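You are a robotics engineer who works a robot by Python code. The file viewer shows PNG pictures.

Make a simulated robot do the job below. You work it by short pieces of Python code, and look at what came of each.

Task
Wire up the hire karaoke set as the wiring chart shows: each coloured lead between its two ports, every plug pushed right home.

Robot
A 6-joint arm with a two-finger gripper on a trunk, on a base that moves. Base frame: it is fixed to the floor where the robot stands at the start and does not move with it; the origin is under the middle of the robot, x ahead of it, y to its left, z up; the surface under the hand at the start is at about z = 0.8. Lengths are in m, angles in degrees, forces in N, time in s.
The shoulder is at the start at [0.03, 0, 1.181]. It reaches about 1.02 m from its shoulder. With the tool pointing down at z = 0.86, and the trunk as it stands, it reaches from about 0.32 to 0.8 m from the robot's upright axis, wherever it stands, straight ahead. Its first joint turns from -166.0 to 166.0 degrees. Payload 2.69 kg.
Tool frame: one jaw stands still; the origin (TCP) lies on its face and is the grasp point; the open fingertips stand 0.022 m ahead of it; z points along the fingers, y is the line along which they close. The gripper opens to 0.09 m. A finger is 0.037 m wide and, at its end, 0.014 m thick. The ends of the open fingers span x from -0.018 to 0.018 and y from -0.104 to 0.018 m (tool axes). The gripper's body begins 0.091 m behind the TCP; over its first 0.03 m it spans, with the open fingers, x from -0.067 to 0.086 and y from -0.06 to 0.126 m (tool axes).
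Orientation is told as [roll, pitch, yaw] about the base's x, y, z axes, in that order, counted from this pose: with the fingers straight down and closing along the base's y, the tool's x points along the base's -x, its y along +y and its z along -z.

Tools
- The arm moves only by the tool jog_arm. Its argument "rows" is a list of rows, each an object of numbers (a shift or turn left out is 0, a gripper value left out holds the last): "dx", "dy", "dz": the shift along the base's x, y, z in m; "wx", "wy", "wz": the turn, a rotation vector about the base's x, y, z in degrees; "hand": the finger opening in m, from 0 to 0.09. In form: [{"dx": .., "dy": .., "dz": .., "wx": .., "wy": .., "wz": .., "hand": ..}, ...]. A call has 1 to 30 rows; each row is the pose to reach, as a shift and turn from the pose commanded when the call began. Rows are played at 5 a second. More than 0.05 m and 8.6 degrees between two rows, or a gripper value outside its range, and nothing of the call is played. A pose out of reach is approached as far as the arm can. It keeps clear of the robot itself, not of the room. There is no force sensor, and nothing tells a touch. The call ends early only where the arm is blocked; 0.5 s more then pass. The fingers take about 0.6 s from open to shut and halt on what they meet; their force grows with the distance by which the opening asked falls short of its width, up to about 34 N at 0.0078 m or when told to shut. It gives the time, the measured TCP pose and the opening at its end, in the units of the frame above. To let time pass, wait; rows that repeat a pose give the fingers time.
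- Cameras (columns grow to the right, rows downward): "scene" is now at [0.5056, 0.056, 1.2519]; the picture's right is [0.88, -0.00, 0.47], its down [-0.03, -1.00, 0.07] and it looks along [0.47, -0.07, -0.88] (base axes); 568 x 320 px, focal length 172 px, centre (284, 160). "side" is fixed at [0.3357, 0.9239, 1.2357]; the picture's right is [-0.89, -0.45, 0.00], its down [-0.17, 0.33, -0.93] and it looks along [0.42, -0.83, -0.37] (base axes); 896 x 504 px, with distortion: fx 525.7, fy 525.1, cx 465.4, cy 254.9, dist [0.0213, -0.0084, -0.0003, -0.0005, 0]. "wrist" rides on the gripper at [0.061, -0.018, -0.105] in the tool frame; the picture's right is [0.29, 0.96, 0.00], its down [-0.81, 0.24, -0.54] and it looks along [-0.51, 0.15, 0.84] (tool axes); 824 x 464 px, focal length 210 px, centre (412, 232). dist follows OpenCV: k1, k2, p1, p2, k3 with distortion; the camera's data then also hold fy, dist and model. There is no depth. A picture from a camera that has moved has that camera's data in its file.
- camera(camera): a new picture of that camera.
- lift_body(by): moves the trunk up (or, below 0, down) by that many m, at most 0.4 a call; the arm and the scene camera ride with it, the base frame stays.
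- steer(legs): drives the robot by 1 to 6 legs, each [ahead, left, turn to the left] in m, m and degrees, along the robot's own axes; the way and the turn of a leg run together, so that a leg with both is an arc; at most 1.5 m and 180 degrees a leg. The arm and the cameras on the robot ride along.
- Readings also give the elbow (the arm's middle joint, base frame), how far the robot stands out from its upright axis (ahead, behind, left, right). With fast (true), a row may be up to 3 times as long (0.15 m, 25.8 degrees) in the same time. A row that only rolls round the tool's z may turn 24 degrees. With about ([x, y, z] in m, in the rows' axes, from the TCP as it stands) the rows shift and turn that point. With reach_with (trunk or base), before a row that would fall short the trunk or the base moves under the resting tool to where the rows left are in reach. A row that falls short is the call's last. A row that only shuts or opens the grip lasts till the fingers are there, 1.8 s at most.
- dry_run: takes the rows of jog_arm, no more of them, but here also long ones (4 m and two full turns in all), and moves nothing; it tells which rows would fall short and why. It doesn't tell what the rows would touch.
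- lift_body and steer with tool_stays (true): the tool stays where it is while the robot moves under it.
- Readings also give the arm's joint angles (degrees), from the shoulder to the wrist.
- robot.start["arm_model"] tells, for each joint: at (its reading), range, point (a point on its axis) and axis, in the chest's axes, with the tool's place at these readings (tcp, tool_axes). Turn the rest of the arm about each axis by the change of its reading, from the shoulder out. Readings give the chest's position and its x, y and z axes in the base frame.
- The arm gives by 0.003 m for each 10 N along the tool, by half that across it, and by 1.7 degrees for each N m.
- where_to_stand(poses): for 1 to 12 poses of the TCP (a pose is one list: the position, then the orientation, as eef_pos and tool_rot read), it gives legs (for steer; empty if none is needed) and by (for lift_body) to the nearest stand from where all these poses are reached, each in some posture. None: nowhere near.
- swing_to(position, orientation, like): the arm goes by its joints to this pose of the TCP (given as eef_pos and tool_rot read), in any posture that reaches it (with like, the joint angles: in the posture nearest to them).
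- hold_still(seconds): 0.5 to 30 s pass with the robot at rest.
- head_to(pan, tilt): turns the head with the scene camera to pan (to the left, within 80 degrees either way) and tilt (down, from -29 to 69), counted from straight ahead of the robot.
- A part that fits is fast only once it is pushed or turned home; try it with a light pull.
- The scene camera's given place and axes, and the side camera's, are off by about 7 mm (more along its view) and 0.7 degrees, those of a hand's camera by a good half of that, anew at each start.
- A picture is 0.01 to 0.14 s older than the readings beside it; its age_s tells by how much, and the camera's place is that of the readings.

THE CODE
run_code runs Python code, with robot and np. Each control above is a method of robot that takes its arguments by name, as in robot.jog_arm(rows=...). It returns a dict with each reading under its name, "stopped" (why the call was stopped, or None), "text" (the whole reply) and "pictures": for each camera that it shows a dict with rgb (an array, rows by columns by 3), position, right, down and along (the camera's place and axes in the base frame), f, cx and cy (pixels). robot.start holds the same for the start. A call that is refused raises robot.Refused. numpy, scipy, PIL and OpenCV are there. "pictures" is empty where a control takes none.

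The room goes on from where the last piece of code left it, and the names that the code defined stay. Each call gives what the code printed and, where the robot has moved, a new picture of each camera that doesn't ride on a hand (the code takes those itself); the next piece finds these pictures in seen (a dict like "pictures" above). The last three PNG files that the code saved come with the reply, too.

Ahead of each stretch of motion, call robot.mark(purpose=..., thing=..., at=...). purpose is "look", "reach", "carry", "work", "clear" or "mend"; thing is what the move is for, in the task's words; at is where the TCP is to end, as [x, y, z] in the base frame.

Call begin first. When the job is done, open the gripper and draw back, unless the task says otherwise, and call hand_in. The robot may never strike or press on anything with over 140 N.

Request:
begin()

```text
The code runs in /workdir/runs/start0.
clock: 0.0
eef_pos: [0.4582, -0.0519, 1.1765]
tool_rot: [0.1, 0.0, 0.0]
width: 0.0899
joint angles: [6.9, 7.1, 0.0, 114.5, 0.0, 58.4, -6.9]
elbow: [0.12, -0.0104, 1.5775]
trunk travel left (down, up): [-0.25, 0.29]
robot x, y, heading: [-0.0002, 0.0032, -0.0]
stands out: [0.538, 0.27, 0.27, 0.27]
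chest position: [0.0019, -0.0004, 1.1804]
chest axes: [[1.0, 0.0, -0.0021], [0.0, 1.0, 0.0002], [0.0021, -0.0002, 1.0]]
head pan, tilt: [-28.0, 4.2]
at 0 s; pictures: scene, side
```

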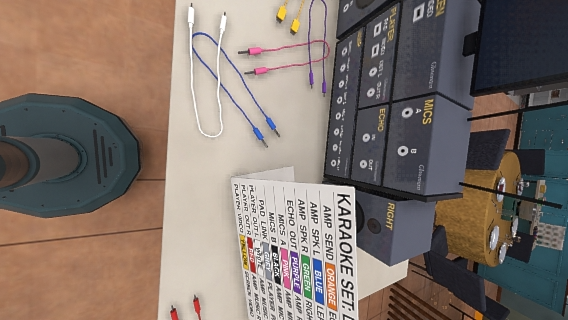

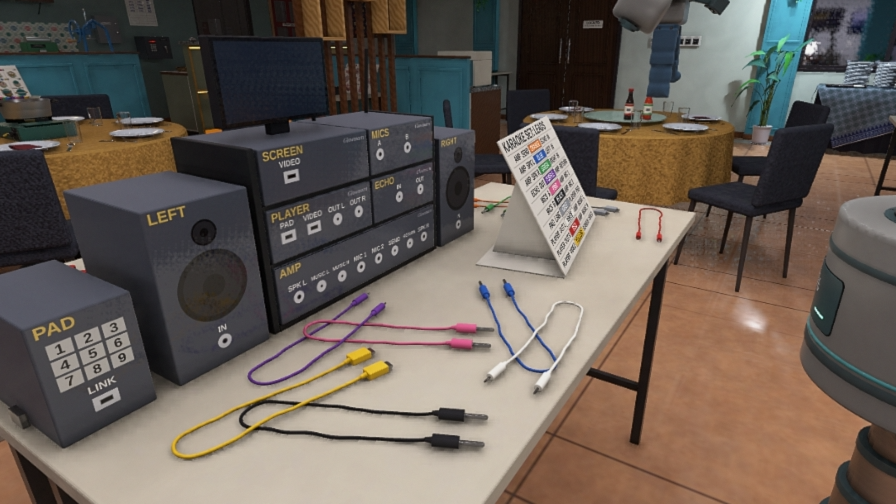

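```python
import numpy as np, cv2
from PIL import Image
print(robot.start.keys())
for k,v in robot.start.items():
    if k!='pictures': print(k, v)
for k,p in robot.start['pictures'].items():
    print(k, {a:(b if a!='rgb' else b.shape) for a,b in p.items()})
r=robot.camera(camera='wrist')
print(r['text'])
p=r['pictures']['wrist']
print({a:(b if a!='rgb' else b.shape) for a,b in p.items()})
Image.fromarray(p['rgb']).resize((1648,928),Image.LANCZOS).save('w.png')
Image.fromarray(np.rot90(robot.start['pictures']['scene']['rgb'],1)).resize((960,1704),Image.LANCZOS).save('sc.png')
Image.fromarray(robot.start['pictures']['side']['rgb']).resize((1792,1008),Image.LANCZOS).save('sd.png')
```

```text
dict_keys(['stopped', 'text', 'clock', 'eef_pos', 'tool_rot', 'width', 'joint angles', 'elbow', 'trunk travel left (down, up)', 'robot x, y, heading', 'stands out', 'chest position', 'chest axes', 'head pan, tilt', 'pictures', 'arm_model'])
stopped None
text clock: 0.0
eef_pos: [0.4582, -0.0519, 1.1765]
tool_rot: [0.1, 0.0, 0.0]
width: 0.0899
joint angles: [6.9, 7.1, 0.0, 114.5, 0.0, 58.4, -6.9]
elbow: [0.12, -0.0104, 1.5775]
trunk travel left (down, up): [-0.25, 0.29]
robot x, y, heading: [-0.0002, 0.0032, -0.0]
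stands out: [0.538, 0.27, 0.27, 0.27]
chest position: [0.0019, -0.0004, 1.1804]
chest axes: [[1.0, 0.0, -0.0021], [0.0, 1.0, 0.0002], [0.0021, -0.0002, 1.0]]
head pan, tilt: [-28.0, 4.2]
clock 0.0
eef_pos [0.4582, -0.0519, 1.1765]
tool_rot [0.1, 0.0, 0.0]
width 0.0899
joint angles [6.9, 7.1, 0.0, 114.5, 0.0, 58.4, -6.9]
elbow [0.12, -0.0104, 1.5775]
trunk travel left (down, up) [-0.25, 0.29]
robot x, y, heading [-0.0002, 0.0032, -0.0]
stands out [0.538, 0.27, 0.27, 0.27]
chest position [0.0019, -0.0004, 1.1804]
chest axes [[1.0, 0.0, -0.0021], [0.0, 1.0, 0.0002], [0.0021, -0.0002, 1.0]]
head pan, tilt [-28.0, 4.2]
arm_model {'at': [6.88, 7.1, 0.0, 114.48, 0.0, 58.36, -6.87], 'range': [[-164.0, 164.0], [-84.0, 118.0], [0.0, 0.0], [2.0, 147.0], [-164.0, 164.0], [-115.0, 115.0], [-172.0, 172.0]], 'point': [[0.0278, 0.0002, -0.1724], [0.0275, 0.0003, 0.0007], [0.0421, -0.0015, 0.1215], [0.1153, -0.0103, 0.3985], [0.2373, -0.025, 0.3697], [0.4529, -0.051, 0.2369], [0.4531, -0.0511, 0.1669]], 'axis': [[0.0021, -0.0002, -1.0], [0.1197, 0.9928, 0.0], [0.0, 0.0, 0.0], [0.1197, 0.9928, 0.0], [0.8469, -0.1021, -0.5219], [0.1197, 0.9928, 0.0001], [0.0031, -0.0003, -1.0]], 'slides': [False, False, False, False, False, False, False], 'tcp': [0.4536, -0.0511, -0.0011], 'tool_axes': [[-1.0, 0.0, -0.0031], [0.0, 1.0, -0.0003], [0.0031, -0.0003, -1.0]]}
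scene {'position': array([0.5056, 0.056 , 1.2519]), 'right': array([ 8.832e-01, -1.000e-04,  4.690e-01]), 'down': array([-0.0346, -0.9973,  0.065 ]), 'along': array([ 0.4677, -0.0736, -0.8808]), 'f': 171.6, 'cx': 284.0, 'cy': 160.0, 'age_s': 0.119, 'rgb': (320, 568, 3)}
wrist {'position': array([ 0.3973, -0.0692,  1.2821]), 'right': array([-2.885e-01,  9.575e-01, -5.000e-04]), 'down': array([0.809 , 0.244 , 0.5349]), 'along': array([ 0.5123,  0.1539, -0.8449]), 'f': 209.6, 'cx': 412.0, 'cy': 232.0, 'age_s': 0.099, 'rgb': (464, 824, 3)}
side {'position': array([0.3357, 0.9239, 1.2357]), 'right': array([-0.8938, -0.4484,  0.    ]), 'down': array([-0.1678,  0.3345, -0.9274]), 'along': array([ 0.4158, -0.8289, -0.3742]), 'f': 525.7, 'cx': 465.4, 'cy': 254.9, 'fy': 525.1, 'dist': array([ 0.0213, -0.0084, -0.0003, -0.0005,  0.    ]), 'model': 'radial', 'age_s': 0.117, 'rgb': (504, 896, 3)}
taken
{'position': array([ 0.3973, -0.0692,  1.2821]), 'right': array([-2.885e-01,  9.575e-01, -5.000e-04]), 'down': array([0.809 , 0.244 , 0.5349]), 'along': array([ 0.5123,  0.1539, -0.8449]), 'f': 209.6, 'cx': 412.0, 'cy': 232.0, 'age_s': 0.099, 'rgb': (464, 824, 3)}
at 0 s; pictures: w.png, sc.png, sd.png
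```

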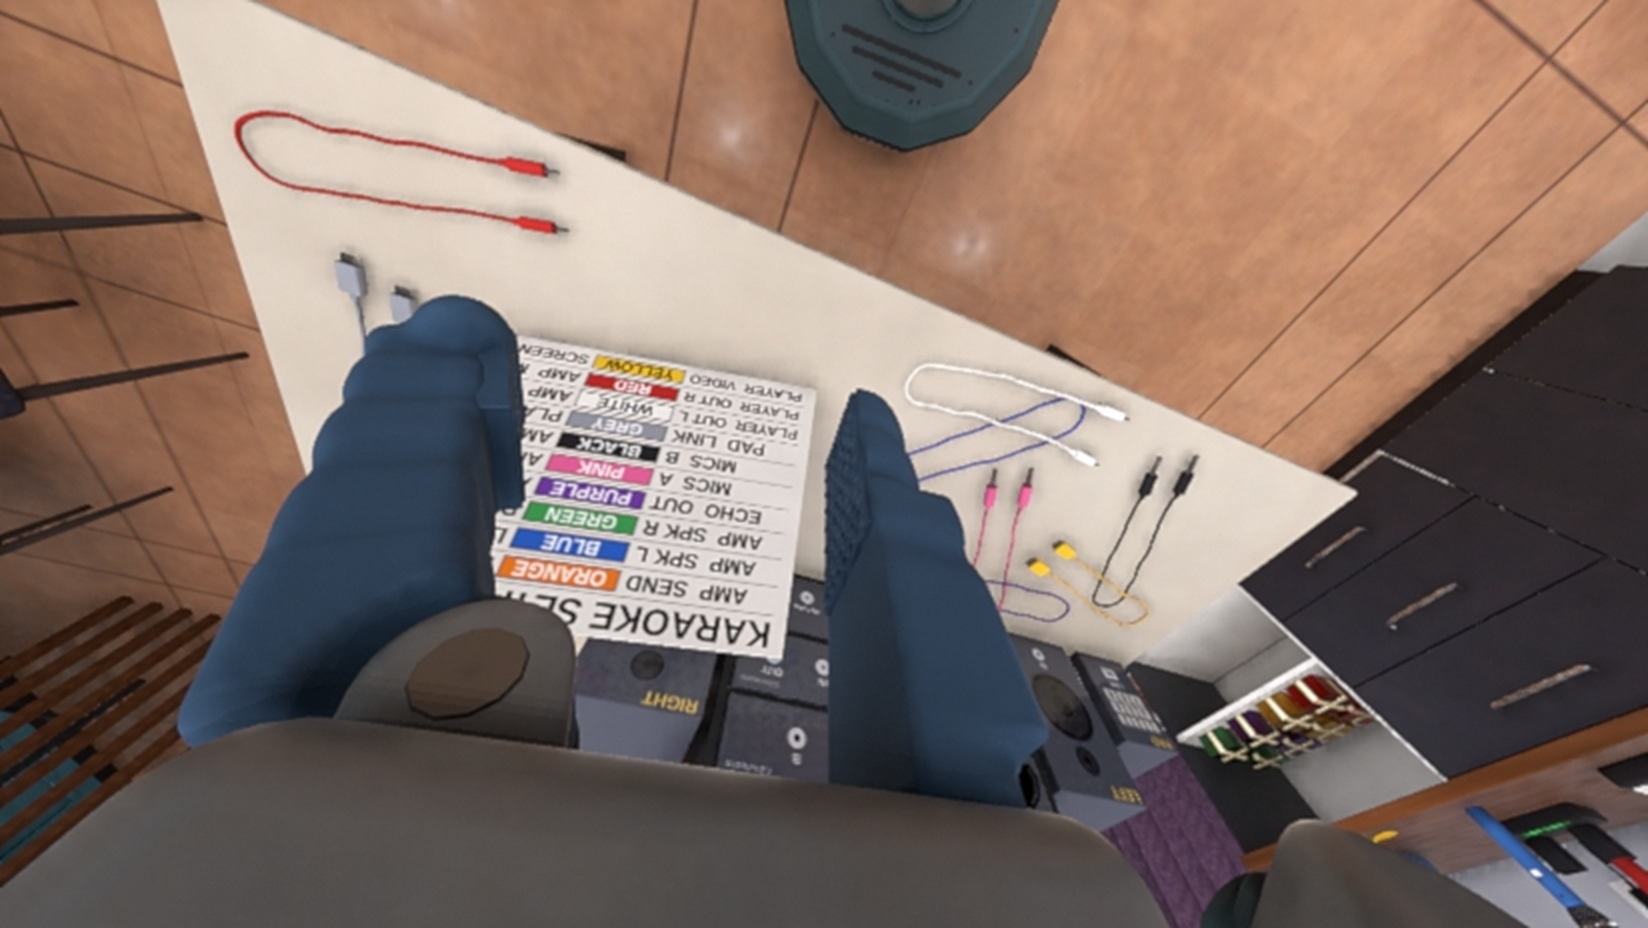

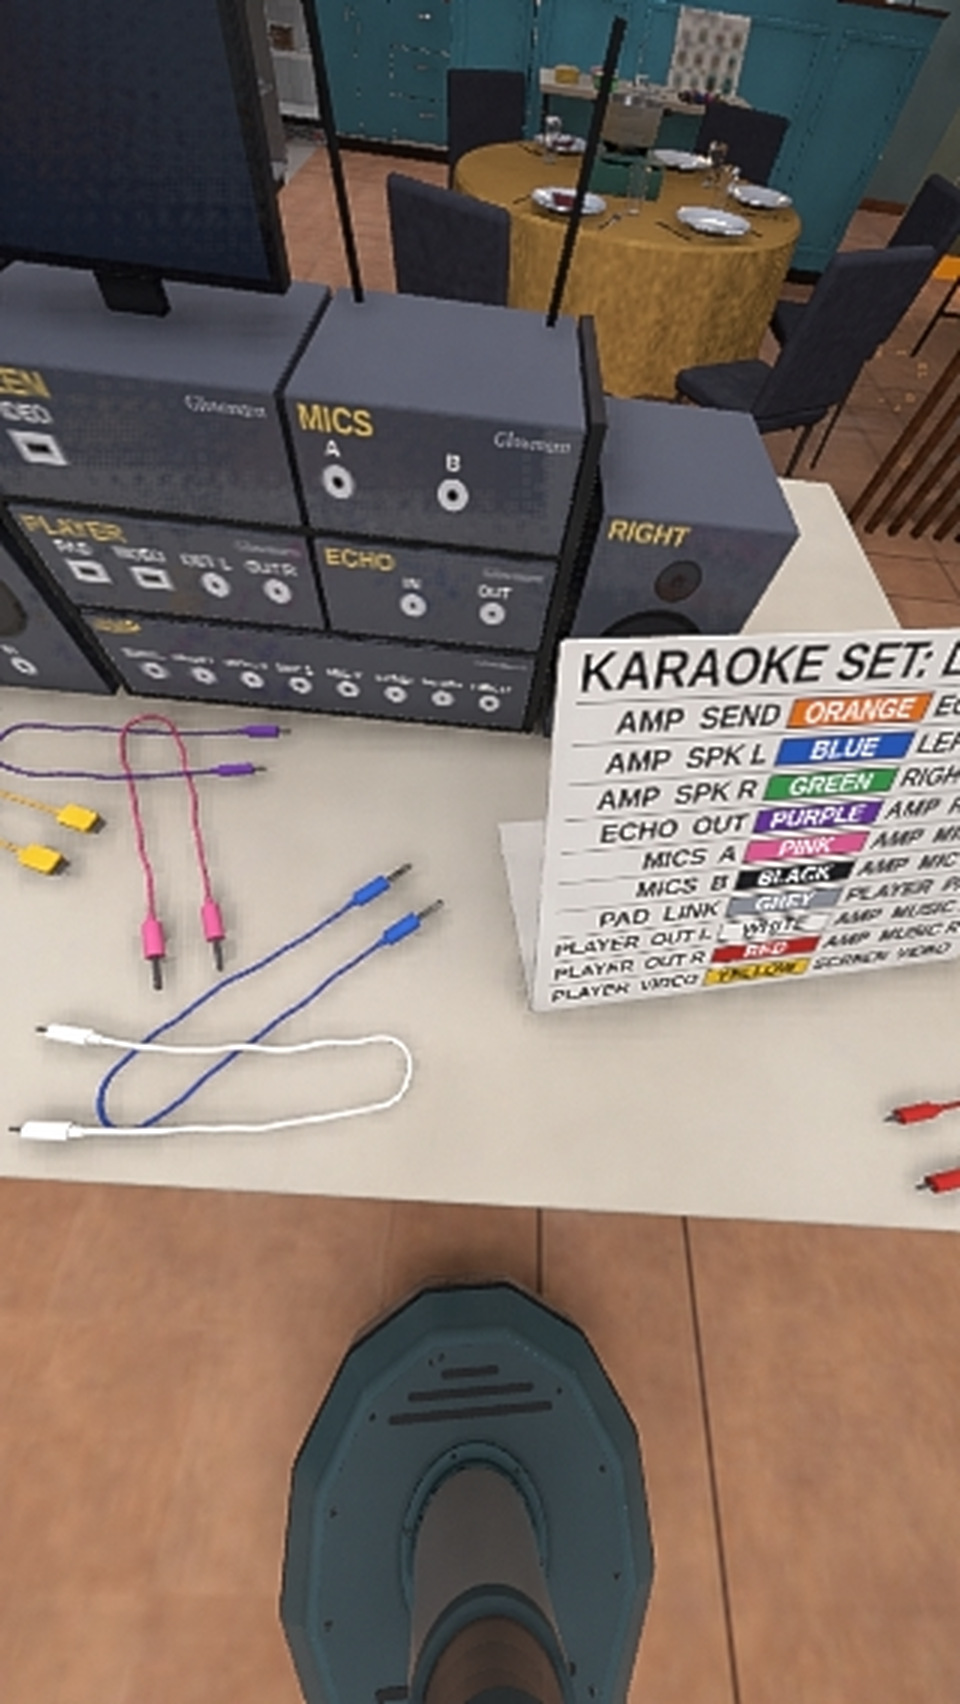

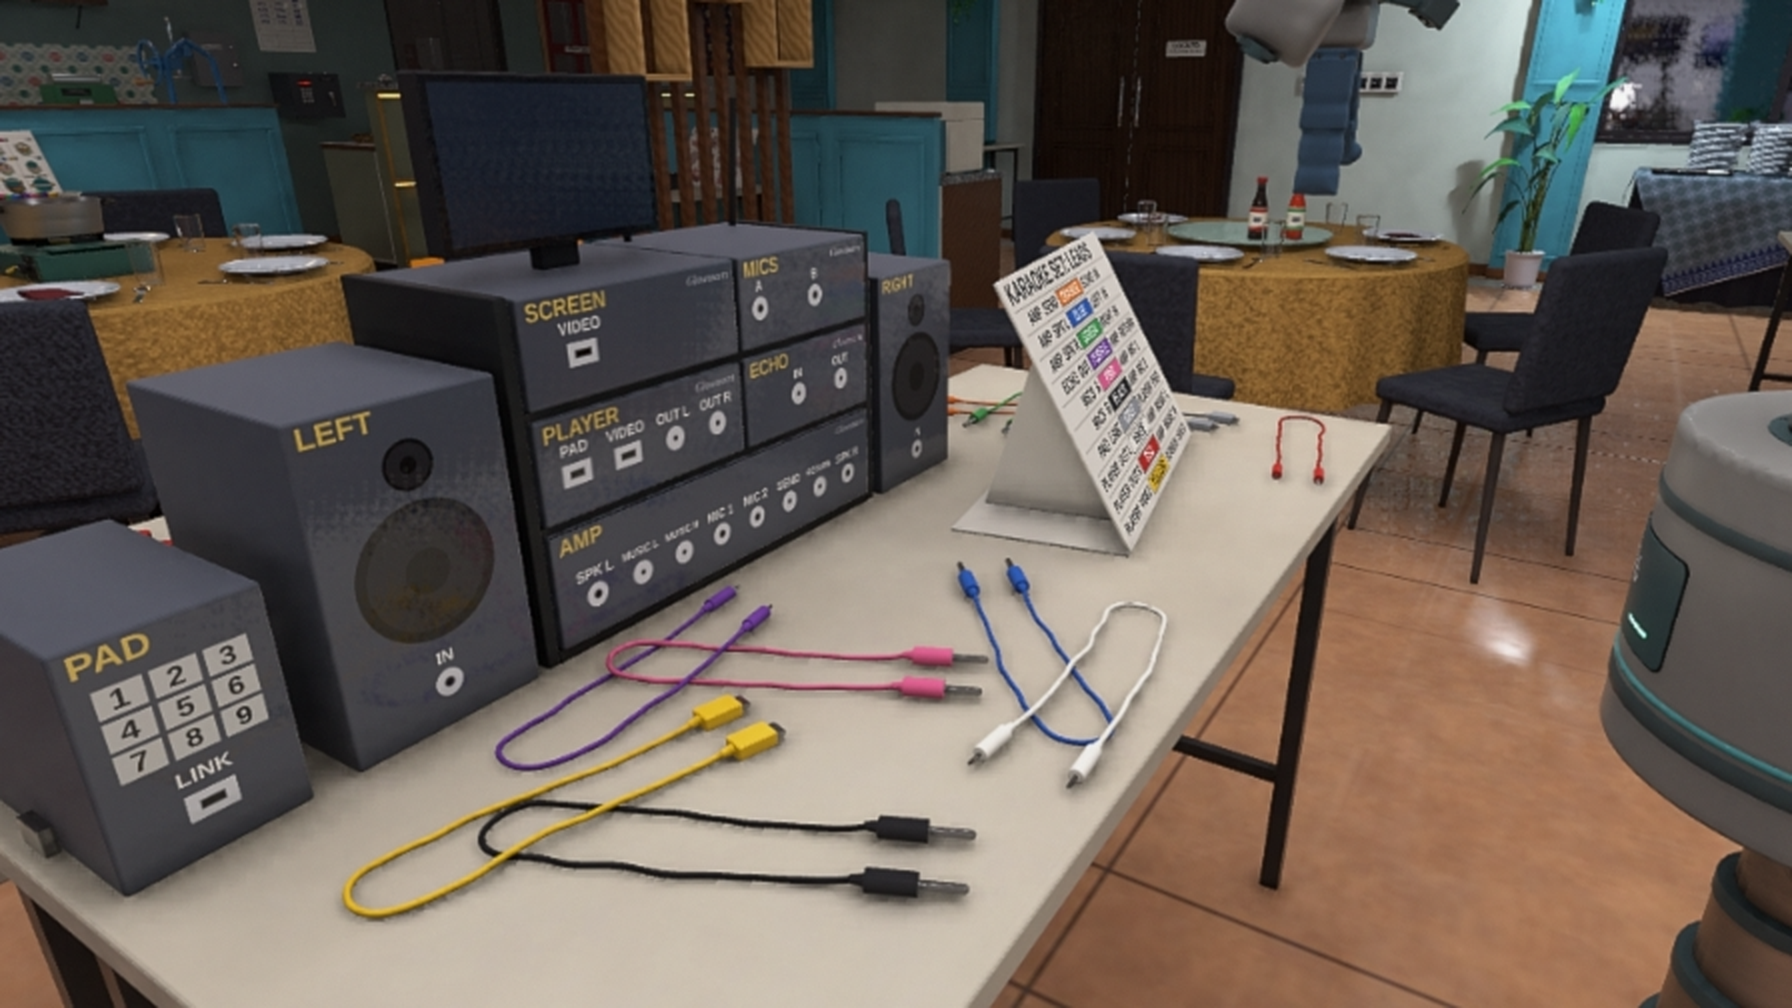

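```python
import time, pickle, os
print(os.getcwd(), os.listdir('.'))
from scipy.spatial.transform import Rotation as Rot
from scipy.optimize import least_squares
np.set_printoptions(precision=4, suppress=True, linewidth=160)
R0=np.diag([-1.,1,-1])
def rpy2R(rpy): return Rot.from_euler('xyz',rpy,degrees=True).as_matrix()@R0
def R2rpy(R): return Rot.from_matrix(R@R0.T).as_euler('xyz',degrees=True)
def camK(p): return np.array([[p['f'],0,p['cx']],[0,p.get('fy',p['f']),p['cy']],[0,0,1.]])
def camR(p):
    M=np.array([p['right'],p['down'],p['along']],float).T
    u,s,vt=np.linalg.svd(M); return u@vt
def ray(p,uv):
    d=np.array(p.get('dist',np.zeros(5)),float)
    n=cv2.undistortPoints(np.array(uv,float).reshape(-1,1,2),camK(p),d).reshape(-1,2)
    v=(camR(p)@np.c_[n,np.ones(len(n))].T).T
    v/=np.linalg.norm(v,axis=1)[:,None]
    return v[0] if np.ndim(uv)==1 else v
def proj(p,X):
    X=np.array(X,float); one=X.ndim==1
    Xc=(X.reshape(-1,3)-p['position'])@camR(p)
    d=np.array(p.get('dist',np.zeros(5)),float)
    uv=cv2.projectPoints(Xc,np.zeros(3),np.zeros(3),camK(p),d)[0].reshape(-1,2)
    return uv[0] if one else uv
def onplane(p,uv,n,c):
    v=ray(p,uv); o=np.array(p['position']); n=np.array(n,float)
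    t=(c-o@n)/(v@n)
    return o+v*t if v.ndim==1 else o+v*t[:,None]
def onz(p,uv,z): return onplane(p,uv,[0,0,1],z)
def tri(obs):
    A=np.zeros((3,3));b=np.zeros(3)
    for p,uv in obs:
        v=ray(p,uv);M=np.eye(3)-np.outer(v,v);A+=M;b+=M@p['position']
    X=np.linalg.solve(A,b)
    return X,[np.round(proj(p,X)-uv,1) for p,uv in obs]
def crop(p,x0,y0,x1,y1,s,name=None,grid=None,marks=None,gamma=None):
    rgb=p['rgb'] if isinstance(p,dict) else p
    x0,y0,x1,y1=[int(round(a)) for a in (x0,y0,x1,y1)]
    M=np.array([[s,0,-(x0-0.5)*s-0.5],[0,s,-(y0-0.5)*s-0.5]],float)
    im=cv2.warpAffine(rgb,M,(int((x1-x0)*s),int((y1-y0)*s)),flags=cv2.INTER_CUBIC)
    if gamma: im=(255*(im/255.)**gamma).astype(np.uint8)
    im=np.ascontiguousarray(im)
    if grid:
        for x in range((x0//grid+1)*grid,x1,grid):
            X=int((x-x0+0.5)*s); cv2.line(im,(X,0),(X,8),(0,255,0),1); cv2.putText(im,str(x),(X-12,20),0,0.4,(0,255,0),1)
            for y in range((y0//grid+1)*grid,y1,grid):
                cv2.circle(im,(X,int((y-y0+0.5)*s)),1,(0,255,0),-1)
        for y in range((y0//grid+1)*grid,y1,grid):
            Y=int((y-y0+0.5)*s); cv2.line(im,(0,Y),(8,Y),(0,255,0),1); cv2.putText(im,str(y),(10,Y+4),0,0.4,(0,255,0),1)
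    if marks is not None:
        for m in marks:
            c=m[2] if len(m)>2 else (255,0,0)
            cv2.drawMarker(im,(int(round((m[0]-x0+0.5)*s-0.5)),int(round((m[1]-y0+0.5)*s-0.5))),c,cv2.MARKER_CROSS,9,1)
    if name: Image.fromarray(im).save(name)
    return im
S0=robot.start['pictures']
crop(S0['side'],480,100,620,290,6,'a.png')
crop(S0['side'],580,0,760,120,7,'b.png',grid=20,gamma=0.7)
crop(S0['side'],260,120,480,330,6,'c.png',grid=20)
```

```text
/workdir/runs/start0 ['now.json', '.link', 'sd.png', '.new', '.mark', 'sc.png', 'w.png', '.shown', 'printed.txt', 'pics']
at 0 s; pictures: a.png, b.png, c.png
```

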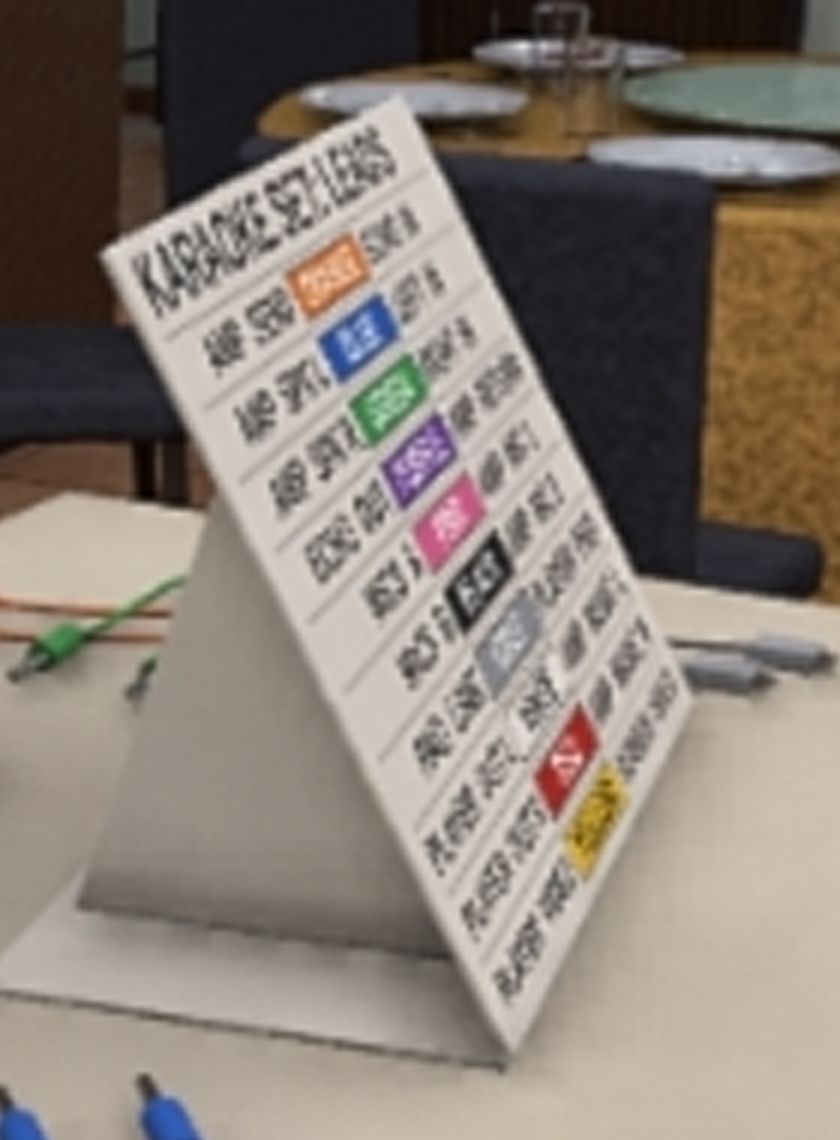

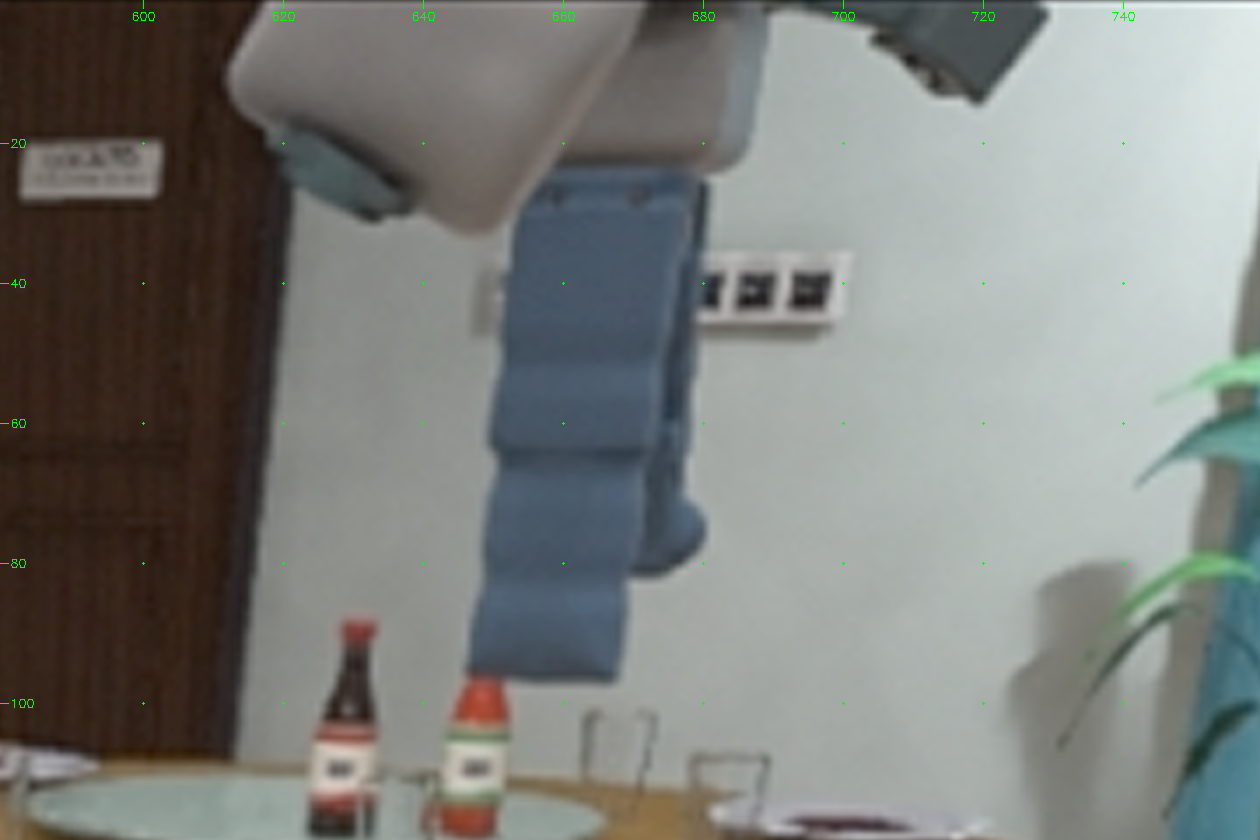

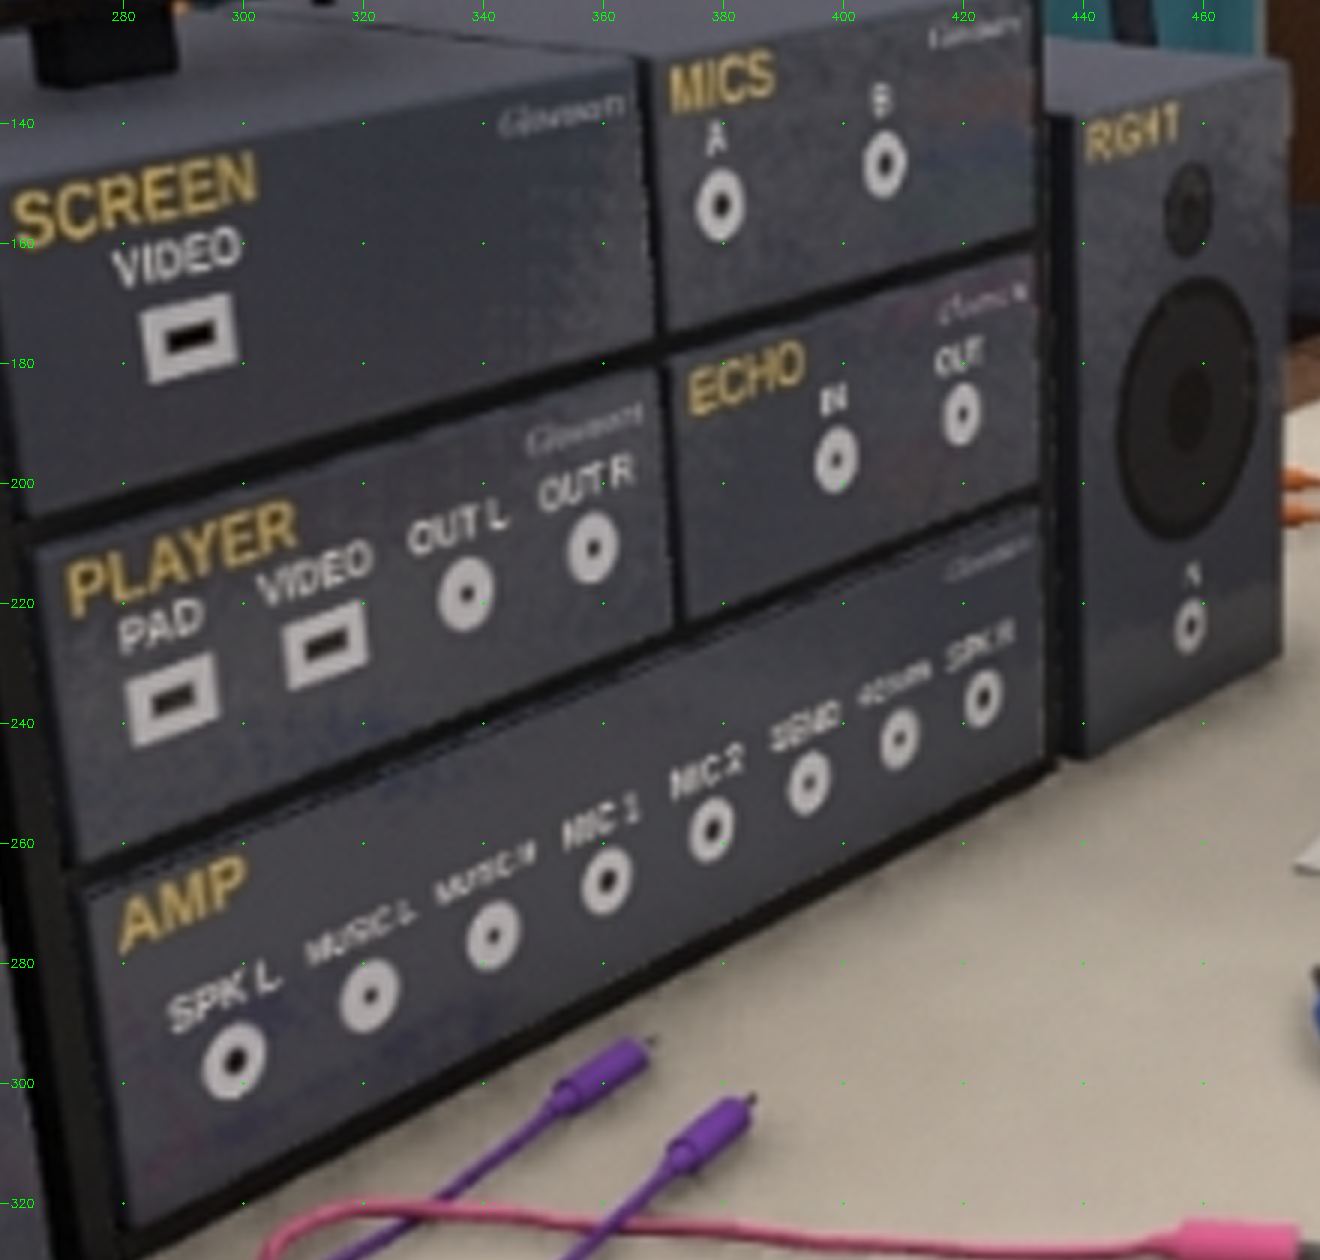

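```python
PICS={}
PICS['scene0']=S0['scene']; PICS['side0']=S0['side']; PICS['wrist0']=dict(p); 
robot.mark(purpose='look',thing='wiring chart and the leads at the right end of the table',at=[0.4582,-0.0519,1.1765])
r=robot.head_to(pan=-22,tilt=42)
print(r['text'])
q=r['pictures']['scene'] if 'scene' in r['pictures'] else robot.camera(camera='scene')['pictures']['scene']
PICS['scene1']=q
print({a:(b if a!='rgb' else b.shape) for a,b in q.items()})
Image.fromarray(np.rot90(q['rgb'],1)).resize((960,1704),Image.LANCZOS).save('sc.png')
```

```text
clock: 1.4
eef_pos: [0.4584, -0.0521, 1.1764]
tool_rot: [0.1, 0.0, 0.0]
width: 0.0899
joint angles: [6.9, 7.2, 0.0, 114.4, 0.0, 58.4, -6.9]
elbow: [0.12, -0.0104, 1.5775]
trunk travel left (down, up): [-0.25, 0.29]
robot x, y, heading: [-0.0002, 0.0032, -0.0]
stands out: [0.534, 0.27, 0.27, 0.27]
chest position: [0.0019, -0.0004, 1.1804]
chest axes: [[1.0, 0.0, -0.0022], [0.0, 1.0, 0.0002], [0.0022, -0.0002, 1.0]]
head pan, tilt: [-22.1, 41.9]
{'position': array([ 0.4928, -0.0089,  1.2566]), 'right': array([ 0.9274, -0.0002,  0.3741]), 'down': array([-0.2498, -0.7448,  0.6188]), 'along': array([ 0.2785, -0.6673, -0.6907]), 'f': 171.6, 'cx': 284.0, 'cy': 160.0, 'age_s': 0.121, 'rgb': (320, 568, 3)}
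at 1 s; pictures: scene, side, sc.png
```

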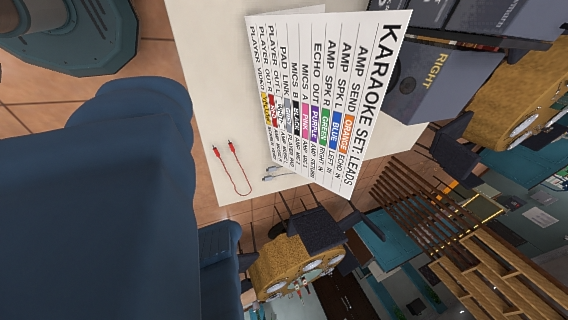

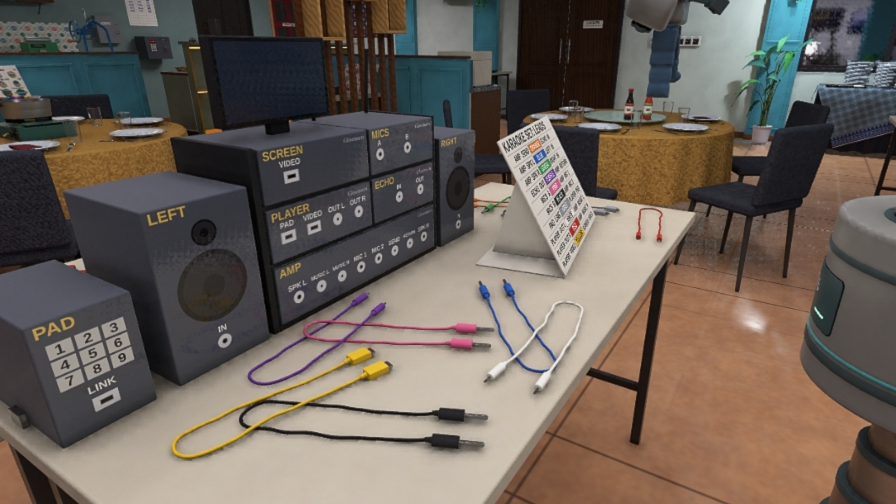

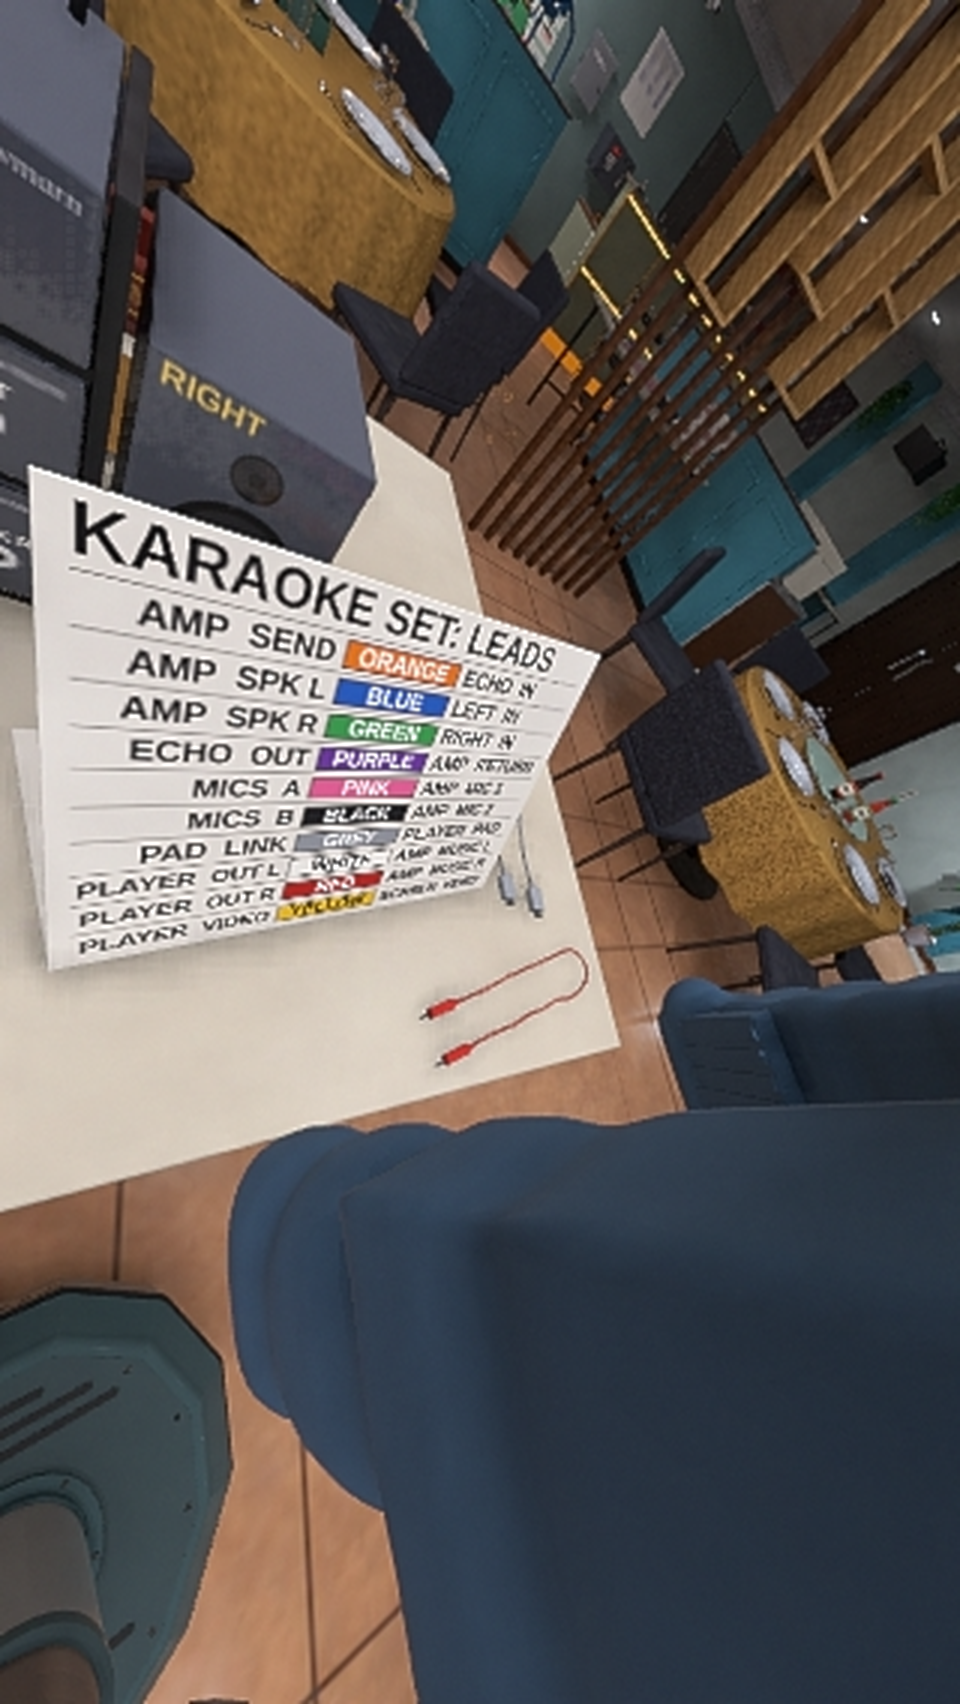

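```python
crop(PICS['scene0'],310,0,440,200,7,'a.png',grid=10)
crop(PICS['scene1'],230,0,420,210,6,'b.png',grid=10)
crop(PICS['wrist0'],380,160,700,420,5,'c.png',grid=20)
```

```text
at 1 s; pictures: a.png, b.png, c.png
```

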